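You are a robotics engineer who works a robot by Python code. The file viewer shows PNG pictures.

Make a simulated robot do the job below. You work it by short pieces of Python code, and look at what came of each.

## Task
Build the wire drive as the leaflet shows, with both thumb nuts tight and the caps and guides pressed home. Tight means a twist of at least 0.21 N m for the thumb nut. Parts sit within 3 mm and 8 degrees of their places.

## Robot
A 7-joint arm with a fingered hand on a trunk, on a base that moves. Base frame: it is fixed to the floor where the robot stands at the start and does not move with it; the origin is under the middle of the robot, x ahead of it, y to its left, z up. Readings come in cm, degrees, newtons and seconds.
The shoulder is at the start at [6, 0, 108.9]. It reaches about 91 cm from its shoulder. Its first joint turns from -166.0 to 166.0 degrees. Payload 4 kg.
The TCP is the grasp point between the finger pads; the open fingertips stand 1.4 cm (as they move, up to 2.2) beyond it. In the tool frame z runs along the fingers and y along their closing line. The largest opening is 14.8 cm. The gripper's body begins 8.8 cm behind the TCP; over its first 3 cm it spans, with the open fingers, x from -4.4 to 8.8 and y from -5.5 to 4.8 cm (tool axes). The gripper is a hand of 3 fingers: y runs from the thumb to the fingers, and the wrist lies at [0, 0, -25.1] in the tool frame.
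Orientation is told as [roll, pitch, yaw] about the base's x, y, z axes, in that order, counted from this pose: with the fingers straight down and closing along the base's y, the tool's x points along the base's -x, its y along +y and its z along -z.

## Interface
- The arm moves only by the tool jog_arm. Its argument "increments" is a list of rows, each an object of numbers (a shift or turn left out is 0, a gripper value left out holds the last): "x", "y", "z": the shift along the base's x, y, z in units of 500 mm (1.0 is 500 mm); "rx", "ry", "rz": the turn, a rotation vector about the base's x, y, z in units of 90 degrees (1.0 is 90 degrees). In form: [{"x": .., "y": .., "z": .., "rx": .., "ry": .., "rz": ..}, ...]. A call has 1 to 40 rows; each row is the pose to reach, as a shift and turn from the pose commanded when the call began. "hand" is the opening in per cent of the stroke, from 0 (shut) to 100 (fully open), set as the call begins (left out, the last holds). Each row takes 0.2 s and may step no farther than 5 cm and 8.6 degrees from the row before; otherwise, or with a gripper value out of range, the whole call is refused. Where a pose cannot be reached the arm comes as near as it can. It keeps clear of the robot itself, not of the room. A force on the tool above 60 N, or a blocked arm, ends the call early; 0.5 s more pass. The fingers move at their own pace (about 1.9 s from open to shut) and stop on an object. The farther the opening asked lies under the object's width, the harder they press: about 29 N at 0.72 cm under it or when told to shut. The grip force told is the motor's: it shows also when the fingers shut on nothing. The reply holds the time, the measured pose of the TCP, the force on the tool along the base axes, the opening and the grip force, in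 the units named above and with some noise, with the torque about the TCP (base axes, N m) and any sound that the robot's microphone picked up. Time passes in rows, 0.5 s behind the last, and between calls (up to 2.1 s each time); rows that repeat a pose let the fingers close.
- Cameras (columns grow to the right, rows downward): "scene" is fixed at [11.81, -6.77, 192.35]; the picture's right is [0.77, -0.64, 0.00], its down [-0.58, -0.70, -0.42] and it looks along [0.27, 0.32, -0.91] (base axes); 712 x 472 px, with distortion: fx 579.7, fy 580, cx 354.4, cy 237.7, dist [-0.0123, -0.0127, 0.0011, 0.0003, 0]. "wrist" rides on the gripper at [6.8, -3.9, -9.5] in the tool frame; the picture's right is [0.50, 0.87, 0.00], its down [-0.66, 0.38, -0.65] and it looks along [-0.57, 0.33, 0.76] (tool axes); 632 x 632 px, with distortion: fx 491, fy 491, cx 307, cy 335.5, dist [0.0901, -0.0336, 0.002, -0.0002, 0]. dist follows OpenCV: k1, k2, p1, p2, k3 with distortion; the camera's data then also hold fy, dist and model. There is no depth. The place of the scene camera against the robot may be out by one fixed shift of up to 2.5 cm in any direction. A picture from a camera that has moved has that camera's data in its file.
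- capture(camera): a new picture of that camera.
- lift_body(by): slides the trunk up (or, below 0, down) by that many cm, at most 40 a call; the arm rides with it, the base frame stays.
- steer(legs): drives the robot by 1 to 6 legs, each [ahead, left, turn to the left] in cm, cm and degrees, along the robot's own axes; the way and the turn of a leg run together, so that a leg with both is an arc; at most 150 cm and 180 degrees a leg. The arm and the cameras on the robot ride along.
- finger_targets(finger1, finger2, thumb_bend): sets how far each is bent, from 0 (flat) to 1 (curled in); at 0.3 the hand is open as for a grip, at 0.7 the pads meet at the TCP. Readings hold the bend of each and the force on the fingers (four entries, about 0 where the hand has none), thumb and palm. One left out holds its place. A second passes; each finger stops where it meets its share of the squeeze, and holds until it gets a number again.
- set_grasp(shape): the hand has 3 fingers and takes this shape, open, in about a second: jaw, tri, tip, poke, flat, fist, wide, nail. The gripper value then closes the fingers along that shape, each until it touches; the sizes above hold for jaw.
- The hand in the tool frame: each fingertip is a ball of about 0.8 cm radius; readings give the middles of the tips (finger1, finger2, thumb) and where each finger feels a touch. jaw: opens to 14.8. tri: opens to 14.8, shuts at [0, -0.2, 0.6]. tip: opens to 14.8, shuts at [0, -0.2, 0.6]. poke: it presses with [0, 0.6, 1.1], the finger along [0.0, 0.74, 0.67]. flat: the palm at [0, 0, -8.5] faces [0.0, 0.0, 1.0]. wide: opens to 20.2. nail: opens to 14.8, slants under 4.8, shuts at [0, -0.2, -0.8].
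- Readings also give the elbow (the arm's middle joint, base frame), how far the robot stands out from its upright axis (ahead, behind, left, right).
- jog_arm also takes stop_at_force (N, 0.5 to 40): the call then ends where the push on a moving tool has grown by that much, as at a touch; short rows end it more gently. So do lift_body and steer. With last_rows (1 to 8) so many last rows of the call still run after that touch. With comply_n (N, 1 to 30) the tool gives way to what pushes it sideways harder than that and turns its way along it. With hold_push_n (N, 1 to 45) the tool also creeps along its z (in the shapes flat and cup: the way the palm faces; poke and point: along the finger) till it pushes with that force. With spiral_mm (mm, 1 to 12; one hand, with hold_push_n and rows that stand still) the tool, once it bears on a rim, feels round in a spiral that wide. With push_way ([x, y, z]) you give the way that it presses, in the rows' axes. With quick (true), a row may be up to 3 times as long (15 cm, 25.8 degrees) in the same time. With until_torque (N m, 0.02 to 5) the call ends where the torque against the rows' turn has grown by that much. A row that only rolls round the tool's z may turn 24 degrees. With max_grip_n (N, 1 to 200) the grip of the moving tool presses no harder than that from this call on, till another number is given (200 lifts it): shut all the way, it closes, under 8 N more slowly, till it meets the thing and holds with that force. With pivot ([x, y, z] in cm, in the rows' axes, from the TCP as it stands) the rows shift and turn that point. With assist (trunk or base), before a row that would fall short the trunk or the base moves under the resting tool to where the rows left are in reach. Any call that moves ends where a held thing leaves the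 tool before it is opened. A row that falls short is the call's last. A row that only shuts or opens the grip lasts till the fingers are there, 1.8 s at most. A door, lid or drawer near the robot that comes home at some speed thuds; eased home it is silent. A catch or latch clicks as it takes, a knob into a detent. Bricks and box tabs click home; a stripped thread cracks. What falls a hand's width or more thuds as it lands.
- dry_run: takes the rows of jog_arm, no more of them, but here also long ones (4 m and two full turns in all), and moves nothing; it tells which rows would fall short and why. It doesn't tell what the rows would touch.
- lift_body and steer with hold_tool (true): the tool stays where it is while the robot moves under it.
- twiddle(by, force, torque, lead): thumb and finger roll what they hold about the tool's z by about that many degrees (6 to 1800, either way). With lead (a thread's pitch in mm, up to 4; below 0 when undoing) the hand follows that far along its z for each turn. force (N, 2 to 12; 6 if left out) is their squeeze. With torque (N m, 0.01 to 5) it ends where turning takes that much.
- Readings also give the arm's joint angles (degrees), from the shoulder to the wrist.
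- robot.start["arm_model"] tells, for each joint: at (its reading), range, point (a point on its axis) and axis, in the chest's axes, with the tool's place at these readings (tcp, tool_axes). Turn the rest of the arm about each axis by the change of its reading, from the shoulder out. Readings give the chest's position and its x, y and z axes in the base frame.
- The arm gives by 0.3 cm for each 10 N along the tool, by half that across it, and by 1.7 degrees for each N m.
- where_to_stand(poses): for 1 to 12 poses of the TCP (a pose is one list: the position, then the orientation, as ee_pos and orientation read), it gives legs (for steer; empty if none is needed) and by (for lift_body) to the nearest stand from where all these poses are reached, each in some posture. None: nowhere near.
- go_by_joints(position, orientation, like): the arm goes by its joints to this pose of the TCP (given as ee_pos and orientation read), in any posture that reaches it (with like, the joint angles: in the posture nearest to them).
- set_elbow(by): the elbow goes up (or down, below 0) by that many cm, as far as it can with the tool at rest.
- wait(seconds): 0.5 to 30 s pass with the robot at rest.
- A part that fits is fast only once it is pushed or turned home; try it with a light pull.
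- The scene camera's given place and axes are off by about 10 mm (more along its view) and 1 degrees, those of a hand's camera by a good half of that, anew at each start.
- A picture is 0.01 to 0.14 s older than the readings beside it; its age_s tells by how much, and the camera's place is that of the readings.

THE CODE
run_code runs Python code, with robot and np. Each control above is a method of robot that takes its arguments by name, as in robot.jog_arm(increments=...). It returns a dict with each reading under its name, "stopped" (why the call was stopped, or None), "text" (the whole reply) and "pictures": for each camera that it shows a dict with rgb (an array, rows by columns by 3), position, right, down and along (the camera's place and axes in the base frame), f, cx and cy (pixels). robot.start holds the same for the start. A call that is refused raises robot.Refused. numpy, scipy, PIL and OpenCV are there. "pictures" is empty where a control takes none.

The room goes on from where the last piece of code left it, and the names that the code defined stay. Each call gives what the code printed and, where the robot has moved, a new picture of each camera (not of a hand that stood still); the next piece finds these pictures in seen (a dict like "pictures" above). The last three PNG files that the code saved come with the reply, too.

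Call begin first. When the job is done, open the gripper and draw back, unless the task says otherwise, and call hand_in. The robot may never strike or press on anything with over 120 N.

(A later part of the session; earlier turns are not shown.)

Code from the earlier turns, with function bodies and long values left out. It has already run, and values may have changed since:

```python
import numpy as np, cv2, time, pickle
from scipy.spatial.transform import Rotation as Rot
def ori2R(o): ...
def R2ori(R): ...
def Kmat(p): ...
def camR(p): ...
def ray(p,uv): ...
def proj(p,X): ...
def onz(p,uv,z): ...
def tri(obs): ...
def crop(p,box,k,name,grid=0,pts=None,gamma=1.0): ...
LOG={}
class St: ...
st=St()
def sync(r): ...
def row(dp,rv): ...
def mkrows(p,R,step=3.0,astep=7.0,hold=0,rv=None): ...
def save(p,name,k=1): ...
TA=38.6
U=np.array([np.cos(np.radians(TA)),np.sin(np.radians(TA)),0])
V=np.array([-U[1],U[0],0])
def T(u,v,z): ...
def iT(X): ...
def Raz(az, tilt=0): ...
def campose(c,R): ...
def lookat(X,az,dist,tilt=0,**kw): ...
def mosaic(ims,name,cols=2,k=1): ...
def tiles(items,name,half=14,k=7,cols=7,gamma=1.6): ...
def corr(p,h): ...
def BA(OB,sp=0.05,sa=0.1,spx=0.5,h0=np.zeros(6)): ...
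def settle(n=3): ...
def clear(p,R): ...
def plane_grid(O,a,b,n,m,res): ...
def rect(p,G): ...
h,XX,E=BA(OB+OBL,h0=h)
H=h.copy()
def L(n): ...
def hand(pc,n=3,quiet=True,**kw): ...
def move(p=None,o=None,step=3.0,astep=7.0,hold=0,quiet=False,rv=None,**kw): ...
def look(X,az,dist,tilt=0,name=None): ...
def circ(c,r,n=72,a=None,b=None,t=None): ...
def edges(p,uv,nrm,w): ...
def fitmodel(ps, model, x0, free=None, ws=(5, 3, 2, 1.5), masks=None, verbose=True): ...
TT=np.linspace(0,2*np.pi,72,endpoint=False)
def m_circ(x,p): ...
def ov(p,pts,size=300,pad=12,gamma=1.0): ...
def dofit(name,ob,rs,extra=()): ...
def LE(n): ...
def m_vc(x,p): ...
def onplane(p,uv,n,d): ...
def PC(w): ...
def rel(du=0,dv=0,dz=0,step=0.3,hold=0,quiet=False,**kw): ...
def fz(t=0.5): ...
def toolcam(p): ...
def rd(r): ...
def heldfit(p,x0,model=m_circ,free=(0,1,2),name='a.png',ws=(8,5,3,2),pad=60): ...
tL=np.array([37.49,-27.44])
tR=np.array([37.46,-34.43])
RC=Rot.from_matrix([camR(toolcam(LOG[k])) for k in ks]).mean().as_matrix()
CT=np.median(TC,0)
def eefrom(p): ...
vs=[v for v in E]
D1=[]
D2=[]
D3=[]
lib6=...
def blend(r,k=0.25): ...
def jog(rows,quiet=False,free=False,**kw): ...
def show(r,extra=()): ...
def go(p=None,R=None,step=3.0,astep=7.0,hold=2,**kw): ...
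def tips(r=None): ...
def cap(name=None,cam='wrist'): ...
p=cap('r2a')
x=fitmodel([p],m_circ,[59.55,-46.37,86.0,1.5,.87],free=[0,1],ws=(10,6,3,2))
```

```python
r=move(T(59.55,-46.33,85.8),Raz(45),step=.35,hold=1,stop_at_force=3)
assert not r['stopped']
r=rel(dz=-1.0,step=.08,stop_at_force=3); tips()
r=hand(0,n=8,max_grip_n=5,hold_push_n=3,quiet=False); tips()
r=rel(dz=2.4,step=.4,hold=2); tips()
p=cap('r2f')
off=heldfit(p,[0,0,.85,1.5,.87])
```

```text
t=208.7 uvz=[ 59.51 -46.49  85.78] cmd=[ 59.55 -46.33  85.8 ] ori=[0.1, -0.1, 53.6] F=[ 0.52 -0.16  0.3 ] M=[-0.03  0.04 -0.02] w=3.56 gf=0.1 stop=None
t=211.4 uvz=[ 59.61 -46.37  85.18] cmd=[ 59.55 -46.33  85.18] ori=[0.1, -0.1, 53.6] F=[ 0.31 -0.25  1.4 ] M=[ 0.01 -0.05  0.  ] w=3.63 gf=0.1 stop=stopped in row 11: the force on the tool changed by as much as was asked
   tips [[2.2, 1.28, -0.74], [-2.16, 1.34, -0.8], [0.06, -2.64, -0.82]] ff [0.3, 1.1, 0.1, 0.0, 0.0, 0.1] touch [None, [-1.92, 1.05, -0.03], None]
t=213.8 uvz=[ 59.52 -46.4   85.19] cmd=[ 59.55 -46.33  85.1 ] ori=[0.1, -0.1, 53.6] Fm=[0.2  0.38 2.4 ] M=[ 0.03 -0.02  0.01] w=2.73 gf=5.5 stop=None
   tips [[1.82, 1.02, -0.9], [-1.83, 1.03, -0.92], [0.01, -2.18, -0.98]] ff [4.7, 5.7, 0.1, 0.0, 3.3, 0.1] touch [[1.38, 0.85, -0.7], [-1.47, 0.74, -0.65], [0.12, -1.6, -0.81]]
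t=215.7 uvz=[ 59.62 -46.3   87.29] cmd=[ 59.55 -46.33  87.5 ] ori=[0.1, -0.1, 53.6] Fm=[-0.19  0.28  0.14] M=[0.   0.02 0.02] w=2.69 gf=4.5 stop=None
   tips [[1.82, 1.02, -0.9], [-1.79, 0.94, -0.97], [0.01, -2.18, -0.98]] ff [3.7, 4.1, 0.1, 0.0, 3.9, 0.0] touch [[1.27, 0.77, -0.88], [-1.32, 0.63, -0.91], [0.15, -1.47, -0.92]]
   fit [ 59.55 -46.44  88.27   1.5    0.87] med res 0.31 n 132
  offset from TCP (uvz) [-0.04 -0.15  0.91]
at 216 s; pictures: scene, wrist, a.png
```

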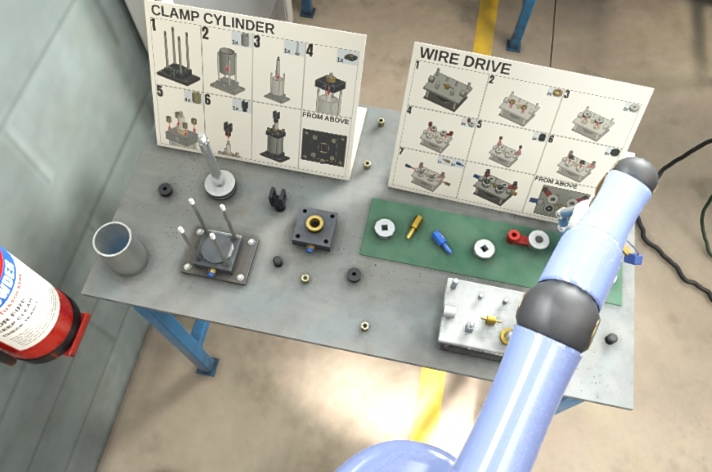

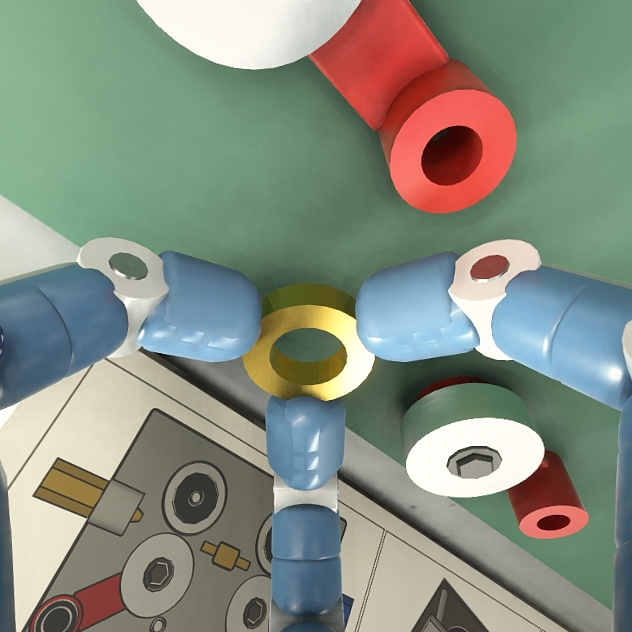

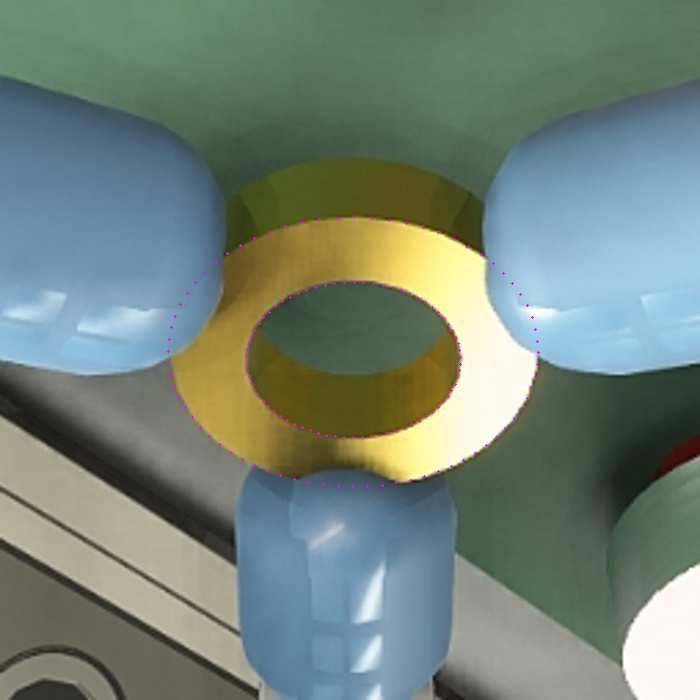

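```python
rel(du=-2,dz=11,step=1.0,quiet=True)
go(T(*(tL+[.11,.11]),98.5),Raz(15),step=2)
r=go(T(*(tL+[.11,.11]),95.6),step=.6,stop_at_force=3)
r=go(T(*(tL+[.11,.11]),93.6),Raz(15),step=.25,stop_at_force=2.5); tips()
p=cap('r2h'); off=heldfit(p,[-.1,-.1,.9,1.5,.87],free=(0,1,2),name=None)
x=fitmodel([p],m_circ,[*tL,94.82,.3],free=[0,1],ws=(4,3,2))
e=iT(p['ee']); pts=np.vstack([m_circ(x,p)[0],m_circ([*(e+off),1.5,.87],p)[0]]); ov(p,pts,900,60).save('a.png')
```

```text
t=222.2 uvz=[ 37.51 -27.31  98.56] cmd=[ 37.58 -27.32  98.52] ori=[0.0, 0.0, 23.5] Fm=[-0.38  0.31 -0.24] M=[-0.03  0.03 -0.01] w=2.61 gf=5.0 stop=None
t=223.9 uvz=[ 37.61 -27.37  95.53] cmd=[ 37.6  -27.34  95.58] ori=[0.0, 0.0, 23.5] Fm=[-0.38 -0.01 -0.46] M=[ 0.01 -0.02  0.  ] w=2.61 gf=5.5 stop=None
t=226.2 uvz=[ 37.81 -27.46  93.67] cmd=[ 37.65 -27.36  93.62] ori=[0.0, 0.0, 23.5] Fm=[ 0.2   0.16 -0.27] M=[ 0.01 -0.06 -0.02] w=2.64 gf=5.2 stop=None
   tips [[1.75, 0.9, -0.96], [-1.79, 0.85, -0.95], [-0.03, -2.0, -0.85]] ff [3.6, 3.9, 0.1, 0.1, 4.3, 0.1] touch [[1.29, 0.69, -0.94], [-1.3, 0.48, -0.94], [0.13, -1.47, -0.79]]
   fit [ 37.57 -27.39  94.22   1.5    0.87] med res 0.43 n 130
  offset from TCP (uvz) [-0.08 -0.11  0.85]
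   fit [ 37.39 -27.39  94.82   0.3 ] med res 0.26 n 57
at 226 s; pictures: scene, wrist, a.png
```

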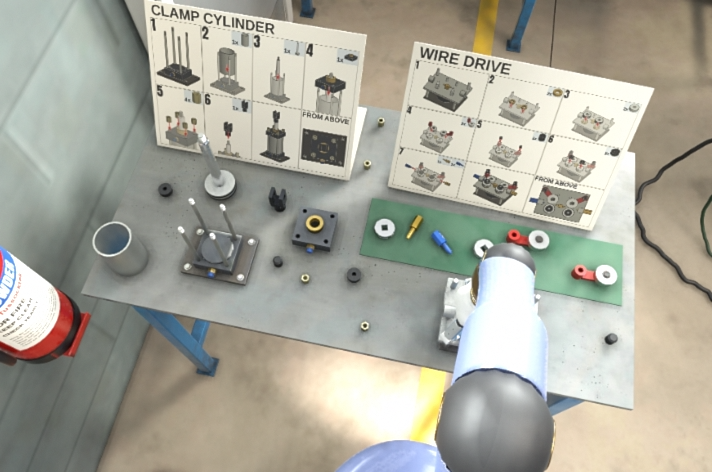

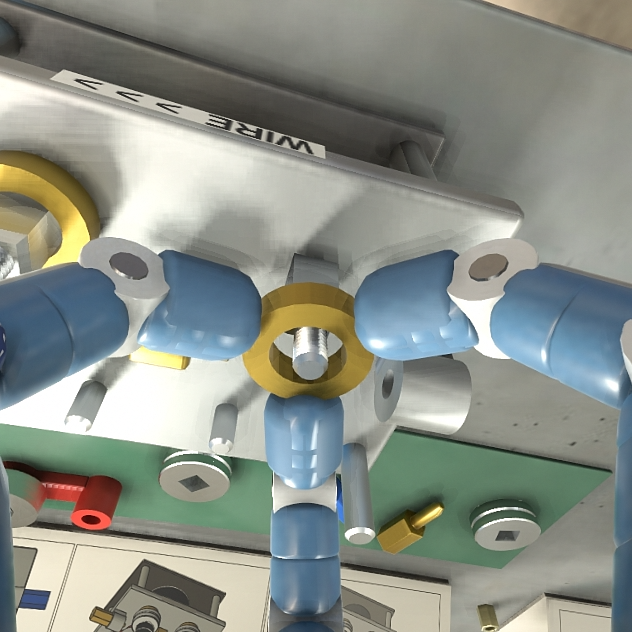

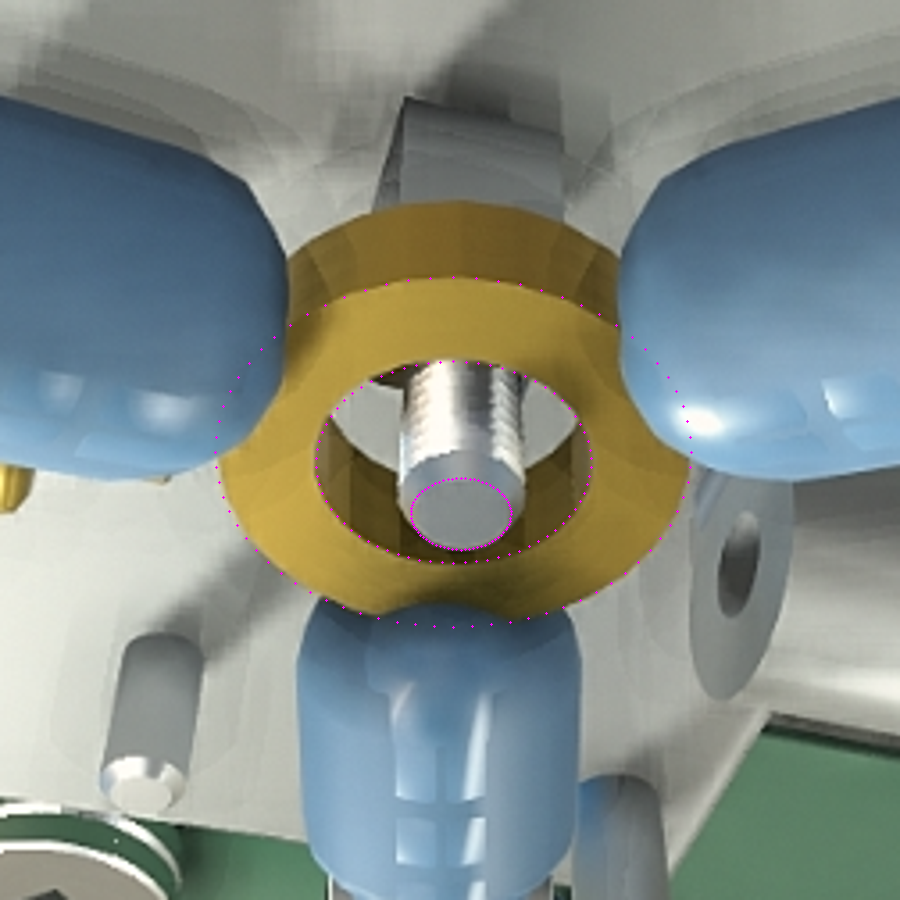

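```python
r=rel(du=-.04,dz=-2.7,step=.12,stop_at_force=3); tips()
save(cap('r2i'),'a.png',1.3)
if iT(r['ee_pos'])[2]<91.3:
    r=hand(PC(3.6),n=4,quiet=False)
    rel(dz=8,step=.8,quiet=True,hold=2)
    save(cap('r2done'),'b.png',1.3)
```

```text
t=231.4 uvz=[ 37.66 -27.43  91.11] cmd=[ 37.62 -27.36  91.11] ori=[0.0, 0.0, 23.5] F=[ 0.41 -0.45  0.7 ] M=[-0.02  0.   -0.01] w=2.68 gf=5.2 stop=stopped in row 23: the force on the tool changed by as much as was asked
   tips [[1.75, 0.9, -0.96], [-1.79, 0.85, -0.95], [-0.02, -2.14, -0.85]] ff [4.1, 4.2, 0.0, 0.0, 4.3, 0.0] touch [[1.25, 0.73, -0.88], [-1.3, 0.56, -0.77], [0.09, -1.52, -0.83]]
t=233.2 uvz=[ 37.66 -27.43  91.1 ] cmd=[ 37.62 -27.36  91.11] ori=[0.1, 0.0, 23.5] Fm=[ 0.01 -0.01  0.95] M=[ 0.01  0.01 -0.02] w=3.58 gf=0.1 stop=None
at 236 s; pictures: scene, wrist, a.png, b.png
```

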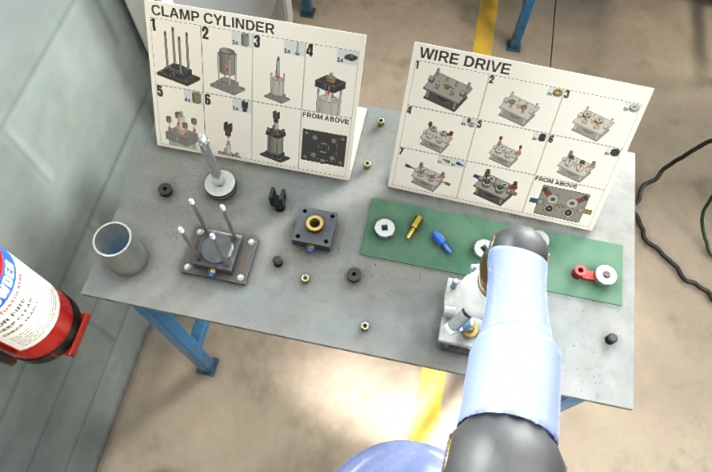

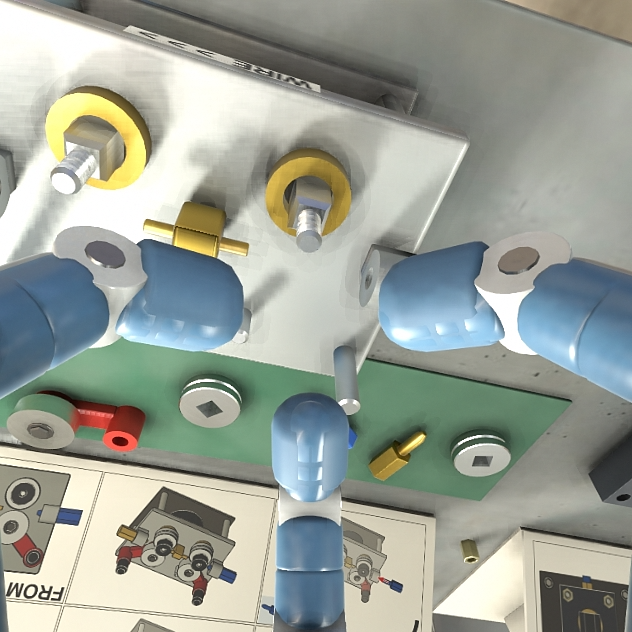

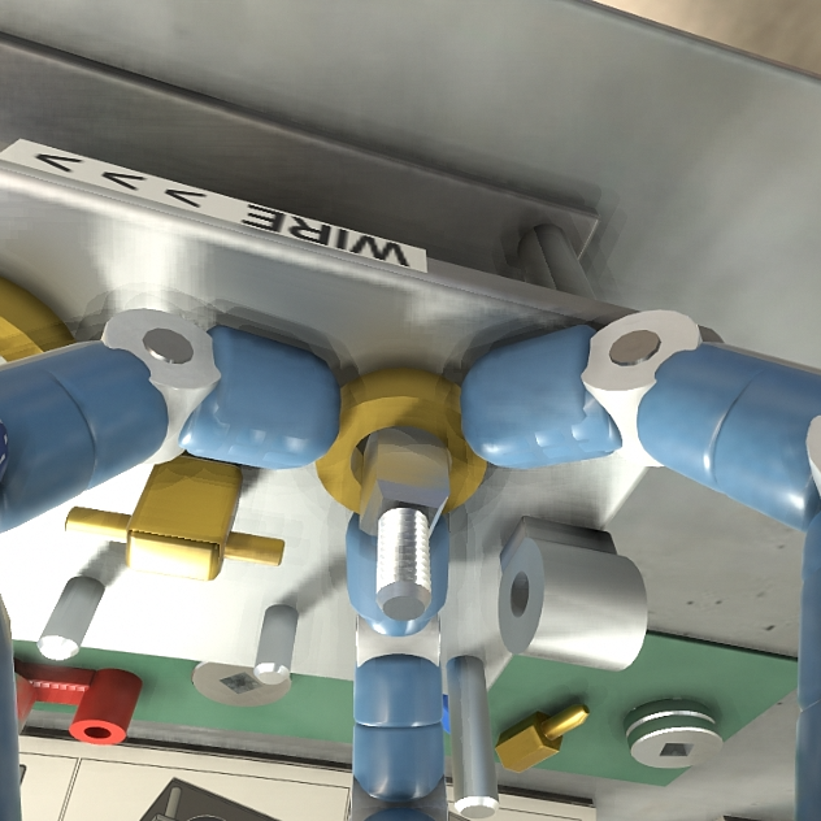

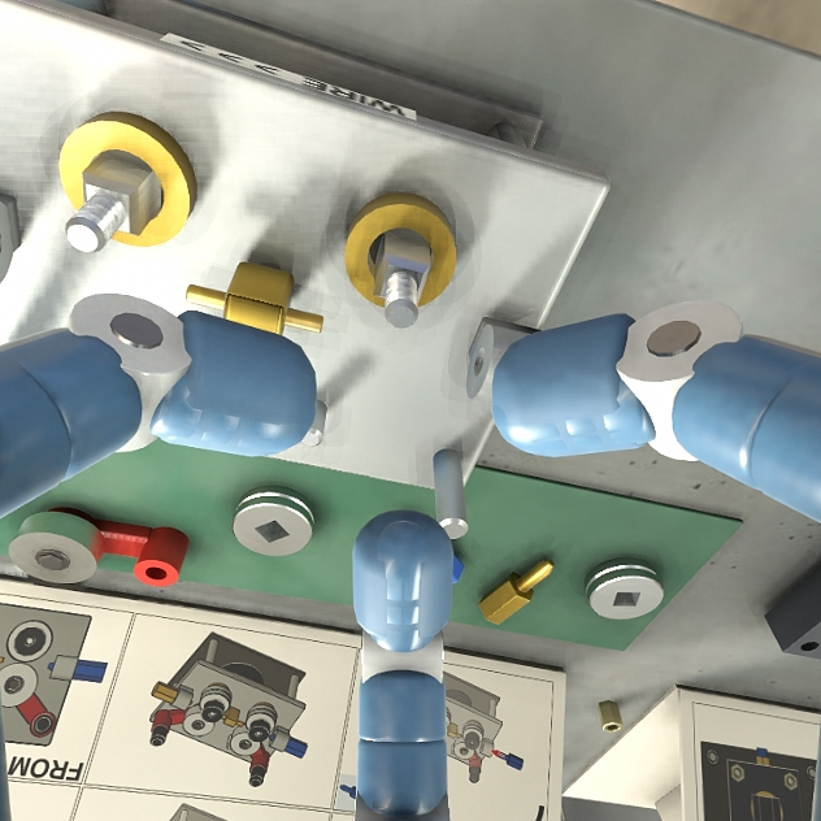

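```python
def sqpts(c,s,ang,eps=0.,n=12,fr=.8):
    out=[]
    for k in range(4):
        a=np.radians(ang+90*k); nn=U*np.cos(a)+V*np.sin(a); tt=-U*np.sin(a)+V*np.cos(a)
        out.append(c+nn*s/2+(np.linspace(-fr,fr,n)*s/2+eps)[:,None]*tt)
    return np.vstack(out)
def m_roll(x,p):
    c=T(*x[:3]); return np.vstack([circ(c,x[3],t=TT),sqpts(c,x[4],x[5])]),np.vstack([circ(c,x[3],t=TT+.01),sqpts(c,x[4],x[5],.01)])
out=[]
for nm,vs,x0 in [('roll1',['m4','m5','m6'],[56.21,-9.45,86.6,1.95,1.25,10]),('roll2',['m3','c_1','c_10'],[55.74,-29.31,86.6,1.95,1.25,45])]:
    for v in vs:
        p=L(v); x=fitmodel([p],m_roll,x0,free=[0,1,3,4,5]); out.append(ov(p,m_roll(x,p)[0],400))
mosaic(out,'a.png',3)
```

```text
fit [56.27 -9.42 86.6   1.99  1.27 15.66] med res 0.22 n 120
   fit [56.21 -9.44 86.6   1.94  1.27 15.85] med res 0.05 n 120
   fit [56.15 -9.42 86.6   1.92  1.27 15.94] med res 0.04 n 120
   fit [ 55.74 -29.27  86.6    1.92   1.27  43.1 ] med res 0.05 n 120
   fit [ 55.77 -29.31  86.6    1.94   1.24  43.3 ] med res 0.07 n 120
   fit [ 55.88 -29.03  86.6    1.98   1.22  43.85] med res 0.1 n 120
at 236 s; pictures: a.png
```

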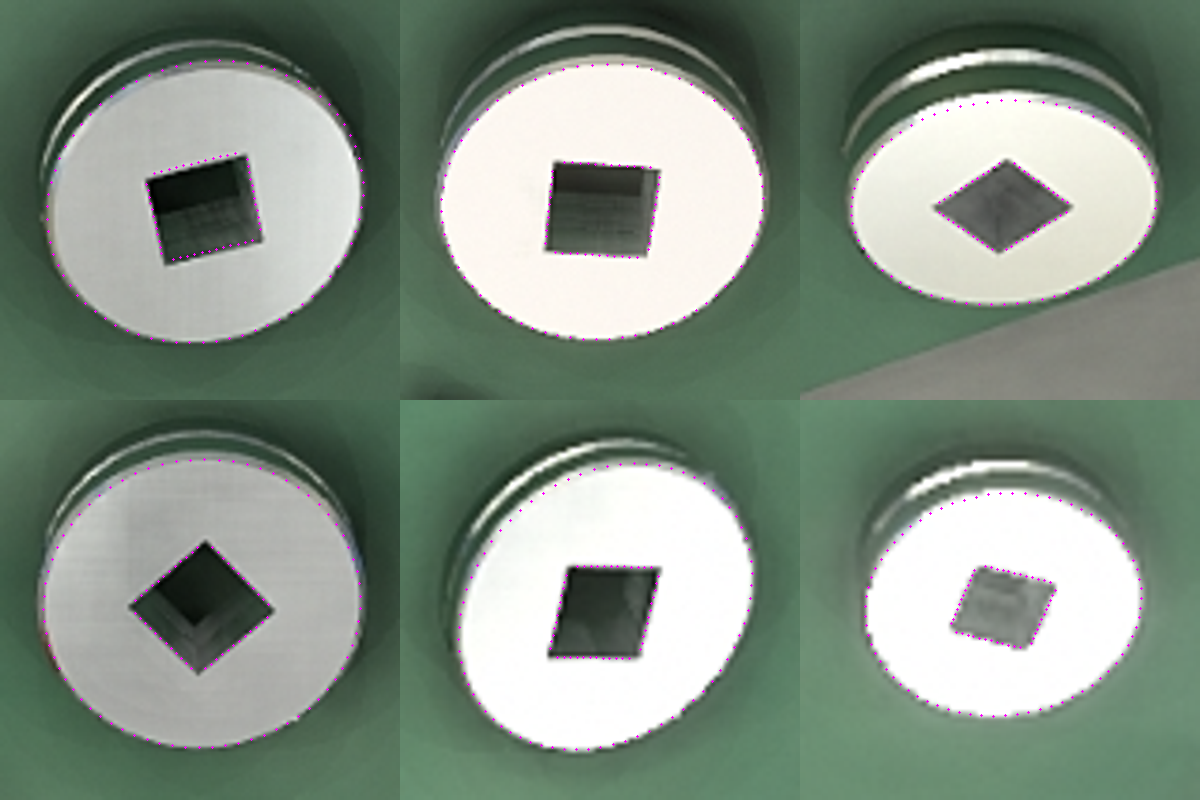

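```python
go(T(50,-29.3,103),Raz(28.2),hold=0,quiet=True)
st.r=robot.set_grasp(shape='tip')
go(T(55.74,-29.29,98),Raz(28.2),hand=PC(5.0),quiet=True)
go(T(55.74,-29.29,89.5),Raz(28.2),step=1.5)
p=cap('ro2a'); x=fitmodel([p],m_roll,[55.74,-29.29,86.62,1.93,1.27,43.2],free=[0,1,5]); print(x[:3]-iT(p['ee']))
ov(p,m_roll(x,p)[0],700,60).save('a.png')
r=move(T(55.74,-29.29,87.1),step=.4,hold=1,stop_at_force=3)
r=move(T(55.74,-29.29,86.8),step=.1,hold=2,stop_at_force=2.5);tips()
```

```text
t=241.2 uvz=[ 55.73 -29.21  89.5 ] cmd=[ 55.74 -29.27  89.5 ] ori=[-0.2, -0.3, 37.0] Fm=[0.14 0.19 0.32] M=[ 0.02 -0.02 -0.01] w=5.09 gf=0.1 stop=None
   fit [ 55.77 -29.26  86.62   1.93   1.27  43.37] med res 0.32 n 119
[ 0.04  0.01 -2.84]
t=243.0 uvz=[ 55.72 -29.33  87.06] cmd=[ 55.74 -29.29  87.1 ] ori=[-0.2, -0.2, 37.0] F=[-0.02 -0.5  -0.6 ] M=[-0.01 -0.01  0.01] w=5.09 gf=0.2 stop=None
t=244.2 uvz=[ 55.92 -29.4   86.85] cmd=[ 55.74 -29.29  86.8 ] ori=[-0.2, -0.3, 37.0] Fm=[-0.1  -0.34  0.84] M=[0.05 0.05 0.01] w=5.1 gf=0.0 stop=None
   tips [[2.9, 1.65, 0.57], [-2.88, 1.59, 0.56], [0.06, -3.38, 0.61]] ff [1.0, 0.1, 0.0, 0.1, 0.0, 0.1] touch [[2.74, 1.77, 1.54], None, None]
at 244 s; pictures: scene, wrist, a.png
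```

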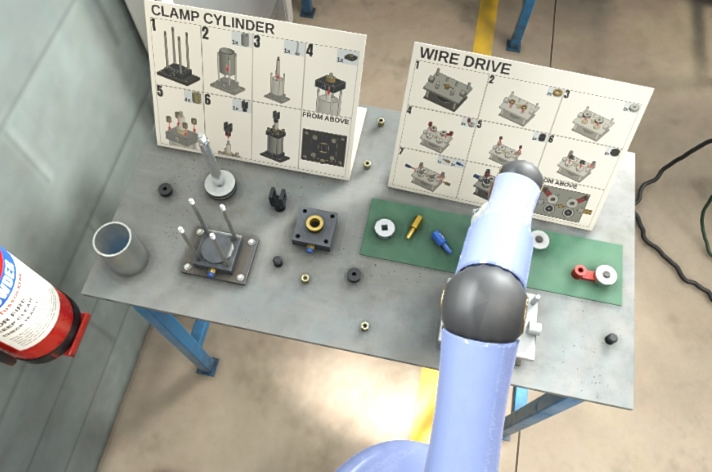

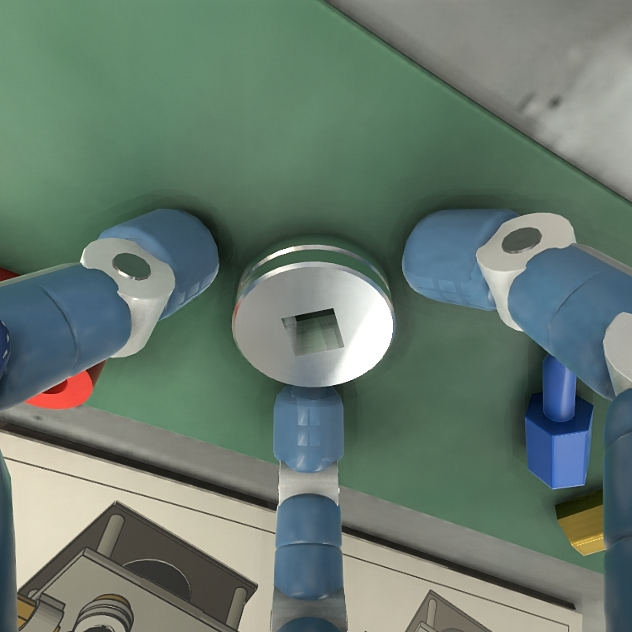

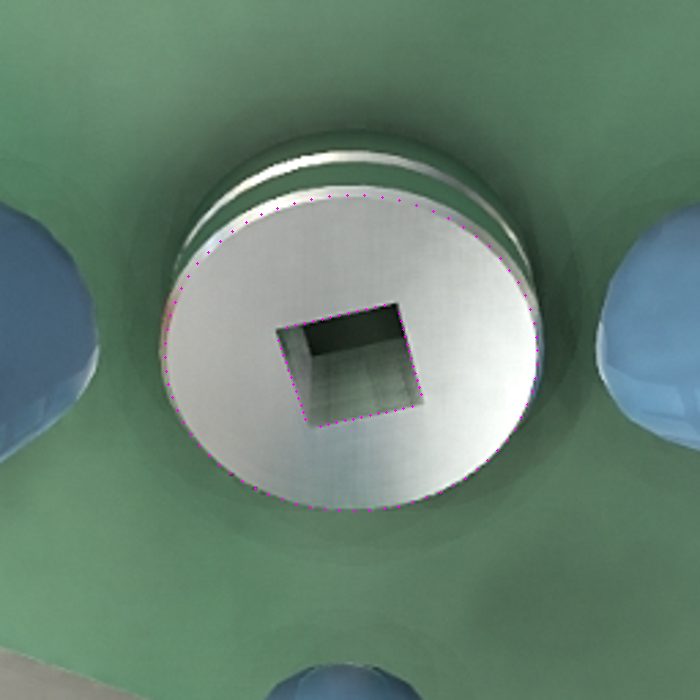

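```python
r=hand(0,n=8,max_grip_n=10,quiet=False); tips()
r=rel(dz=2.4,step=.4,hold=2); tips()
p=cap('ro2f')
def heldfit(p,x0,model=m_circ,free=(0,1,2),name='a.png',ws=(8,5,3,2),pad=60):
    e=iT(p['ee']); x=np.array(x0,float); x[:3]+=e
    x=fitmodel([p],model,x,free=free,ws=ws); print('  offset from TCP (uvz)',x[:3]-e,'cam az',round(R2ori(ori2R(p['ori']))[2]+30-TA,2))
    if name: ov(p,model(x,p)[0],700,pad).save(name)
    x[:3]-=e; return x
off=heldfit(p,[0,0,-.2,1.93,1.27,43.3],m_roll,free=(0,1,2,5))
```

```text
t=246.8 uvz=[ 55.93 -29.41  86.83] cmd=[ 55.74 -29.29  86.8 ] ori=[-0.2, -0.3, 37.0] Fm=[0.05 0.11 0.84] M=[ 0.01 -0.02 -0.03] w=3.52 gf=7.6 stop=None
   tips [[2.27, 1.39, 0.64], [-2.25, 1.28, 0.58], [-0.02, -2.48, 0.58]] ff [6.2, 7.1, 0.0, 0.1, 6.4, 0.1] touch [[1.82, 1.05, 0.59], [-1.86, 1.19, 0.74], [0.06, -1.86, 0.6]]
t=248.7 uvz=[ 55.79 -29.4   89.17] cmd=[ 55.74 -29.29  89.2 ] ori=[-0.2, -0.3, 37.0] Fm=[-0.19  0.51 -0.93] M=[0.06 0.   0.01] w=3.51 gf=9.9 stop=None
   tips [[2.11, 1.34, 0.52], [-2.25, 1.28, 0.58], [-0.02, -2.48, 0.58]] ff [8.7, 9.3, 0.0, 0.0, 8.6, 0.1] touch [[1.66, 1.09, 0.56], [-1.81, 1.08, 0.6], [-0.02, -1.85, 0.56]]
   fit [ 55.77 -29.07  89.03   1.93   1.27  43.01] med res 0.23 n 116
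  offset from TCP (uvz) [ 0.08  0.14 -0.21] cam az 28.45
at 249 s; pictures: scene, wrist, a.png
```

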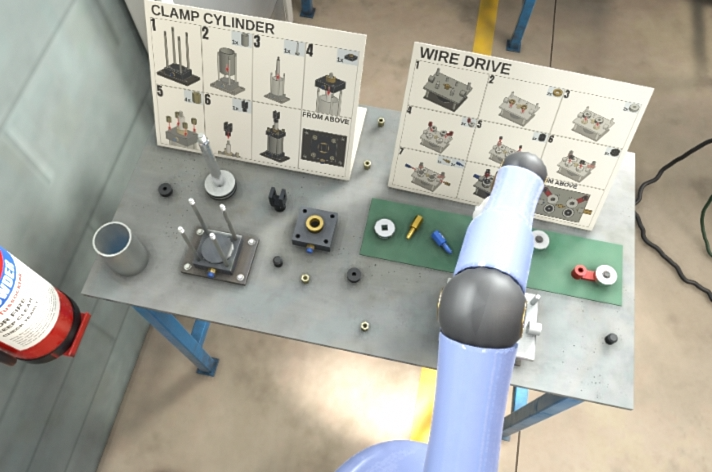

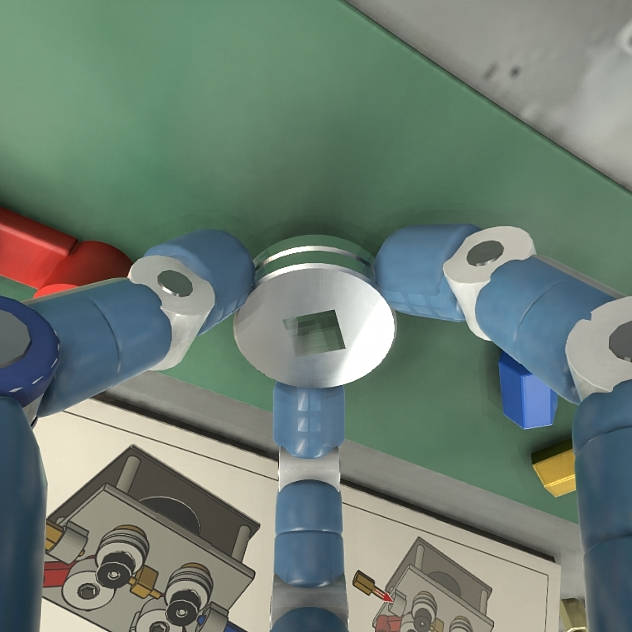

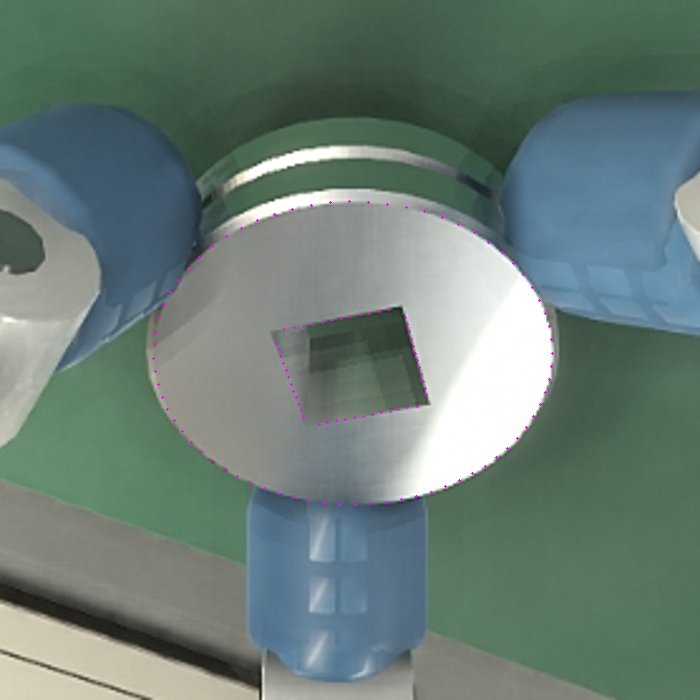

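```python
def offtool(p,off): return ori2R(p['ori']).T@T(*off[:3])
ot=offtool(p,off); R=Raz(-14.8); o=R@ot; print(iT(o))
rel(du=-2,dz=10,step=1.2,quiet=True)
tgt=lambda xy,z: T(*xy,z)-np.array([o[0],o[1],0])
go(tgt(tR,99.5),R,step=2)
go(tgt(tR,96.8),R,step=.6,stop_at_force=3)
r=go(tgt(tR,95.05),R,step=.2,stop_at_force=3); tips()
p=cap('ro2h'); off=heldfit(p,[*iT(o),1.93,1.27,-.2],m_roll,free=(0,1,2,5),name=None)
x=fitmodel([p],m_circ,[*tR,94.82,.3],free=[0,1],ws=(4,3,2))
e=iT(p['ee']); print(e); xx=off.copy(); xx[:3]+=e; pts=np.vstack([m_circ(x,p)[0],m_roll(xx,p)[0]]); ov(p,pts,900,20).save('a.png')
```

```text
[ 0.15  0.05 -0.21]
t=253.3 uvz=[ 37.26 -34.49  99.37] cmd=[ 37.3  -34.48  99.47] ori=[0.0, -0.1, -6.3] Fm=[-0.67 -0.6  -1.05] M=[ 0.01  0.01 -0.01] w=3.5 gf=9.9 stop=None
t=254.9 uvz=[ 37.34 -34.51  96.83] cmd=[ 37.32 -34.49  96.81] ori=[0.0, 0.0, -6.2] Fm=[-0.13 -0.01 -1.28] M=[0.   0.   0.03] w=3.45 gf=9.6 stop=None
t=257.3 uvz=[ 37.3  -34.4   95.12] cmd=[ 37.31 -34.46  95.07] ori=[0.0, 0.0, -6.2] Fm=[ 0.15  0.07 -1.42] M=[-0.01 -0.   -0.02] w=3.47 gf=9.6 stop=None
   tips [[2.24, 1.29, 0.64], [-2.23, 1.24, 0.53], [-0.02, -2.48, 0.58]] ff [8.7, 9.9, 0.0, 0.0, 8.7, 0.1] touch [[1.78, 1.14, 0.58], [-1.71, 1.05, 0.57], [-0.01, -1.82, 0.55]]
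   fit [ 37.38 -34.38  94.92   1.93   1.27   0.06] med res 0.2 n 118
  offset from TCP (uvz) [ 0.14  0.09 -0.2 ] cam az -14.82
   fit [ 37.5  -34.45  94.82   0.3 ] med res 0.07 n 66
[ 37.24 -34.47  95.12]
at 257 s; pictures: scene, wrist, a.png
```

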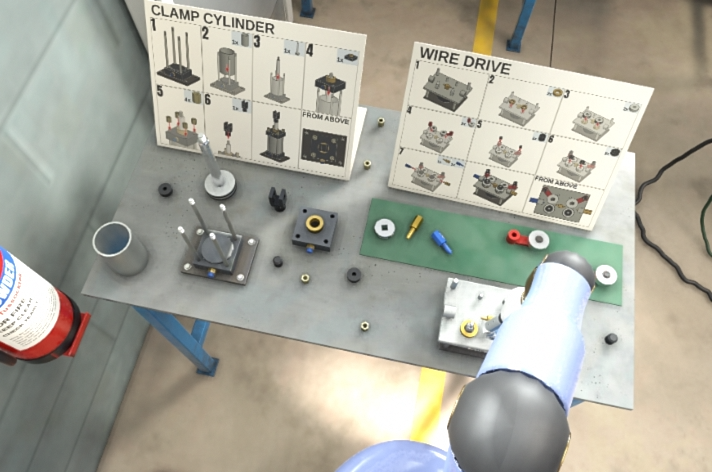

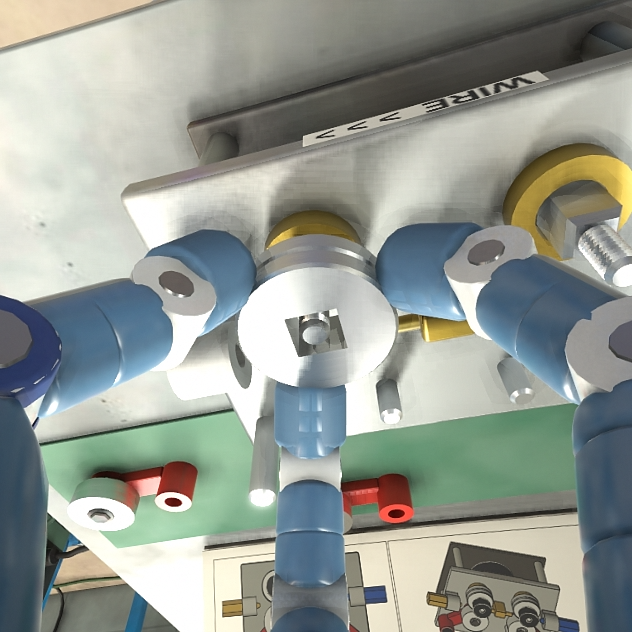

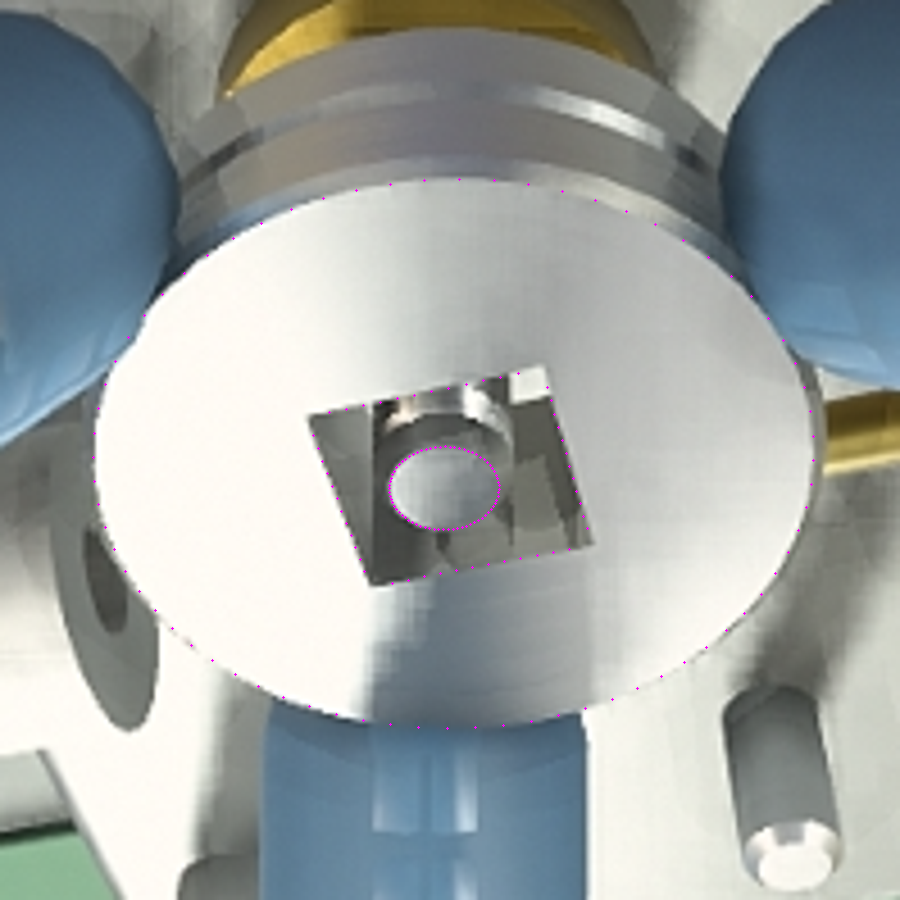

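```python
r=rel(du=.08,dv=-.05,hold=1,quiet=True)
r=rel(dz=-1.8,step=.1,stop_at_force=4); tips()
print(fz())
```

```text
t=262.2 uvz=[ 37.34 -34.61  93.58] cmd=[ 37.39 -34.51  93.58] ori=[0.0, 0.0, -6.2] F=[ 0.09 -0.2   0.5 ] M=[-0.02  0.01 -0.03] w=3.48 gf=10.3 stop=stopped in row 18: the force on the tool changed by as much as was asked
   tips [[2.34, 1.37, 0.47], [-2.2, 1.26, 0.63], [-0.01, -2.34, 0.62]] ff [9.2, 9.9, 0.0, 0.1, 8.3, 0.1] touch [[1.81, 1.13, 0.56], [-1.66, 1.13, 0.59], [-0.05, -1.78, 0.64]]
[-0.04  0.24  0.52]
at 263 s; pictures: scene, wrist
```

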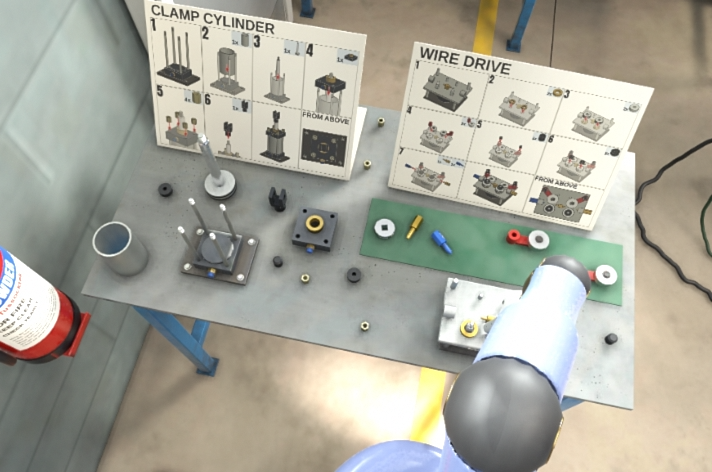

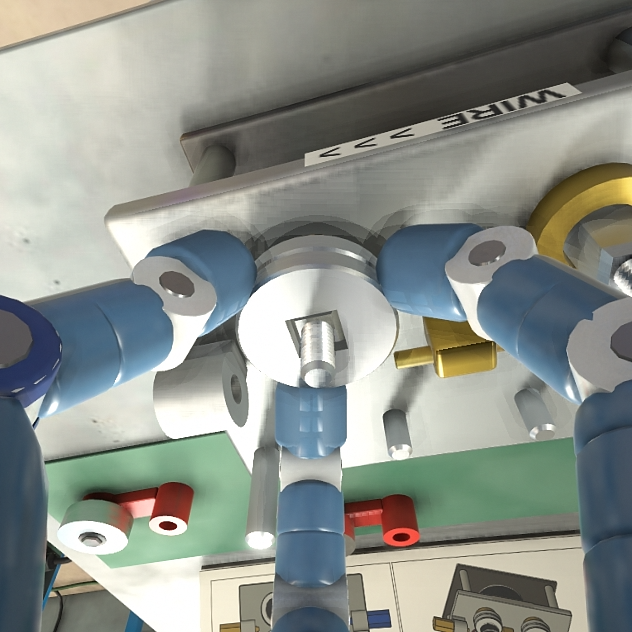

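```python
r=hand(PC(4.8),n=4,quiet=False)
rel(dz=7,step=.8,quiet=True,hold=1)
save(cap('ro2done'),'b.png',1.3)
go(T(56.22,-9.43,100),Raz(-59),quiet=True,hold=0)
go(T(56.22,-9.43,89.5),Raz(-59),step=1.5)
p=cap('ro1a'); x=fitmodel([p],m_roll,[56.22,-9.43,86.62,1.93,1.27,15.8],free=[0,1,5]); print(x[:3]-iT(p['ee']))
ov(p,m_roll(x,p)[0],700,60).save('a.png')
r=move(T(56.22,-9.43,87.1),step=.4,hold=1,stop_at_force=3)
r=move(T(56.22,-9.43,86.82),step=.1,hold=2,stop_at_force=2.5);tips()
```

```text
t=264.4 uvz=[ 37.34 -34.61  93.58] cmd=[ 37.39 -34.51  93.58] ori=[0.0, 0.0, -6.2] Fm=[ 0.3  -0.1   0.25] M=[0.01 0.01 0.01] w=4.73 gf=0.0 stop=None
t=271.1 uvz=[56.19 -9.46 89.3 ] cmd=[56.21 -9.44 89.45] ori=[0.2, 0.2, -50.6] Fm=[-0.03  0.22 -0.18] M=[ 0.01  0.03 -0.03] w=4.76 gf=0.0 stop=None
   fit [56.23 -9.46 86.62  1.93  1.27 15.9 ] med res 0.1 n 117
[-0.07  0.06 -2.76]
t=272.7 uvz=[56.32 -9.43 87.07] cmd=[56.22 -9.43 87.1 ] ori=[0.2, 0.2, -50.6] F=[ 0.14 -0.62  0.1 ] M=[-0.02  0.01  0.  ] w=4.76 gf=0.1 stop=None
t=273.9 uvz=[56.15 -9.51 86.74] cmd=[56.22 -9.43 86.82] ori=[0.2, 0.1, -50.6] Fm=[0.17 0.13 1.05] M=[-0.   -0.02  0.  ] w=4.76 gf=0.1 stop=None
   tips [[2.75, 1.55, 0.63], [-2.79, 1.61, 0.58], [-0.03, -3.18, 0.63]] ff [0.1, 0.8, 0.0, 0.0, 0.2, 0.0] touch [None, [-2.79, 1.49, 1.46], None]
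at 274 s; pictures: scene, wrist, b.png, a.png
```

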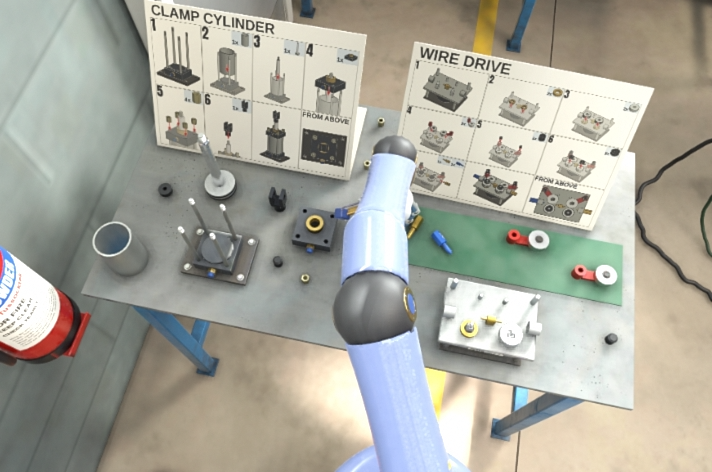

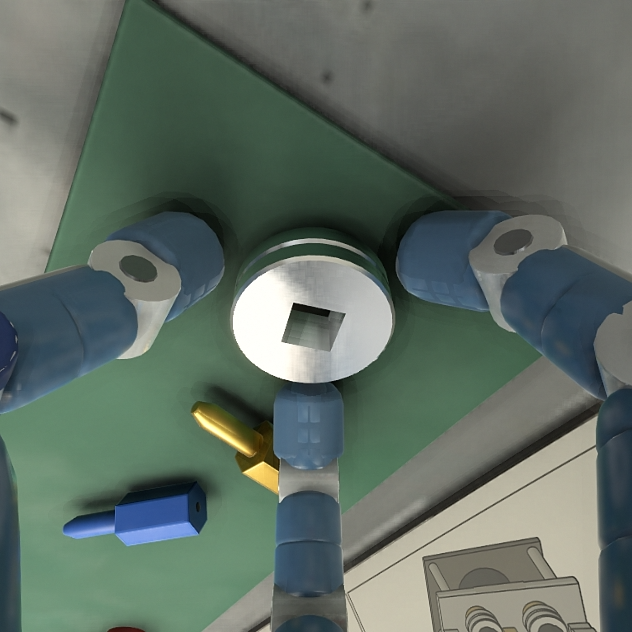

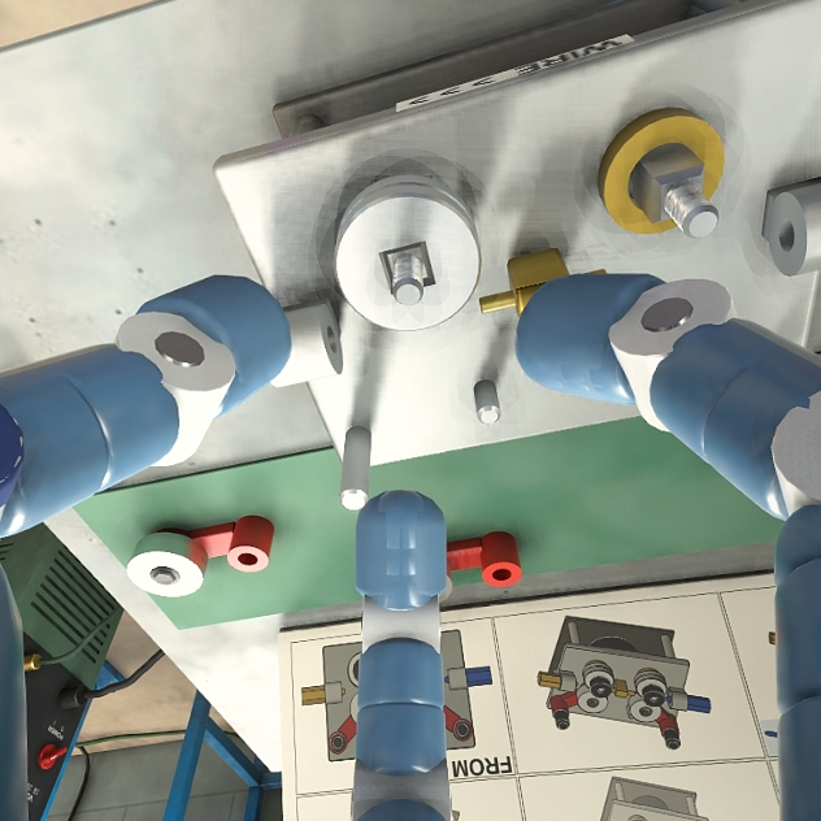

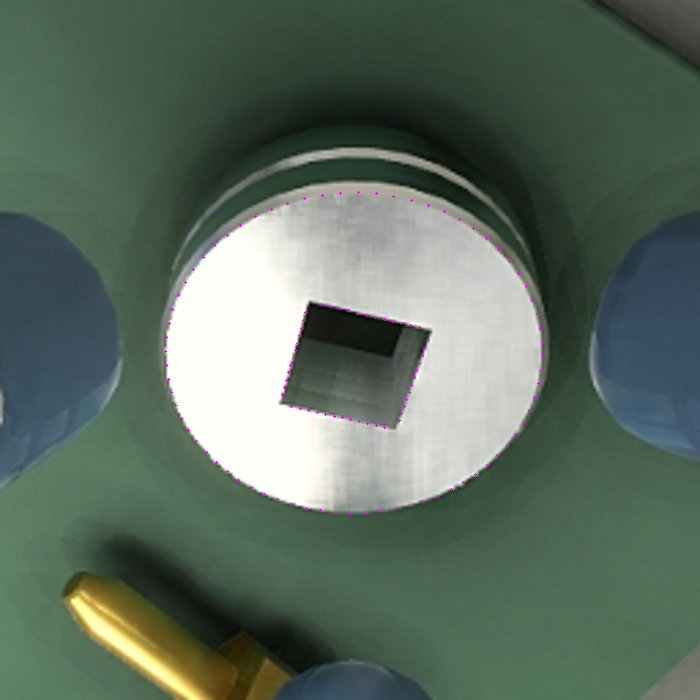

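```python
r=hand(0,n=8,max_grip_n=10,quiet=False); tips()
r=rel(dz=2.4,step=.4,hold=2); tips()
p=cap('ro1f')
off=heldfit(p,[0,0,-.2,1.93,1.27,15.9],m_roll,free=(0,1,2,5),name=None)
def azof(p): return (R2ori(ori2R(p['ori']))[2]+30-TA+180)%360-180
az=azof(p)+(90-.24-off[5]); print(az)
ot=offtool(p,off); R=Raz(az); o=R@ot; print(iT(o))
assert abs(off[2]+.2)<.25 and abs(az-15)<4
rel(du=-2,dz=11,step=1.2,quiet=True)
go(tgt(tL,99.5),R,step=2)
go(tgt(tL,96.8),R,step=.6,stop_at_force=3)
r=go(tgt(tL,95.05),R,step=.2,stop_at_force=3); tips()
p=cap('ro1h'); off=heldfit(p,[*iT(o),1.93,1.27,-.2],m_roll,free=(0,1,2,5),name=None)
x=fitmodel([p],m_circ,[*tL,94.82,.3],free=[0,1],ws=(4,3,2))
e=iT(p['ee']); print(e); xx=off.copy(); xx[:3]+=e; pts=np.vstack([m_circ(x,p)[0],m_roll(xx,p)[0]]); ov(p,pts,900,20).save('a.png')
```

```text
t=275.7 uvz=[56.14 -9.51 86.72] cmd=[56.22 -9.43 86.82] ori=[0.1, 0.2, -50.6] Fm=[-0.08 -0.05  1.01] M=[-0.03  0.04  0.  ] w=3.51 gf=9.6 stop=None
   tips [[2.3, 1.34, 0.56], [-2.14, 1.25, 0.61], [-0.07, -2.42, 0.62]] ff [9.2, 8.2, 0.0, 0.1, 9.9, 0.0] touch [[1.89, 0.96, 0.59], [-1.53, 0.91, 0.52], [0.1, -2.17, 0.69]]
t=277.7 uvz=[56.32 -9.51 89.05] cmd=[56.22 -9.43 89.22] ori=[0.2, 0.2, -50.6] Fm=[ 0.18 -0.34 -1.27] M=[ 0.02  0.04 -0.05] w=3.51 gf=10.1 stop=None
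   tips [[2.3, 1.34, 0.56], [-2.14, 1.25, 0.61], [-0.07, -2.42, 0.62]] ff [9.4, 8.1, 0.0, 0.0, 9.0, 0.0] touch [[1.9, 0.96, 0.59], [-1.63, 1.02, 0.6], [0.16, -2.02, 0.52]]
   fit [56.28 -9.46 89.03  1.93  1.27 16.17] med res 0.09 n 119
  offset from TCP (uvz) [-0.    0.1  -0.18] cam az -59.19
14.40625040638713
[-0.1   0.03 -0.18]
t=283.4 uvz=[ 37.67 -27.49  99.55] cmd=[ 37.61 -27.47  99.51] ori=[-0.1, 0.2, 23.1] Fm=[-0.23 -0.18 -1.43] M=[0.03 0.01 0.01] w=3.51 gf=10.5 stop=None
t=285.0 uvz=[ 37.61 -27.43  96.71] cmd=[ 37.59 -27.46  96.78] ori=[-0.2, 0.4, 23.1] Fm=[ 0.08 -0.12 -1.44] M=[-0.03  0.02 -0.01] w=3.52 gf=10.6 stop=None
t=287.4 uvz=[ 37.62 -27.39  94.98] cmd=[ 37.6  -27.45  95.03] ori=[0.1, -0.1, 23.0] Fm=[ 0.62  0.36 -0.67] M=[0.03 0.05 0.01] w=3.51 gf=10.3 stop=None
   tips [[2.28, 1.43, 0.53], [-2.14, 1.25, 0.61], [-0.07, -2.42, 0.62]] ff [9.9, 8.2, 0.0, 0.0, 9.7, 0.0] touch [[1.94, 0.98, 0.68], [-1.63, 1.04, 0.6], [0.11, -1.96, 0.55]]
   fit [ 37.48 -27.33  94.94   1.93   1.27  -0.46] med res 0.22 n 116
  offset from TCP (uvz) [-0.06  0.05 -0.2 ] cam az 14.46
   fit [ 37.53 -27.36  94.82   0.3 ] med res 0.05 n 72
[ 37.54 -27.38  95.14]
at 287 s; pictures: scene, wrist, a.png
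```

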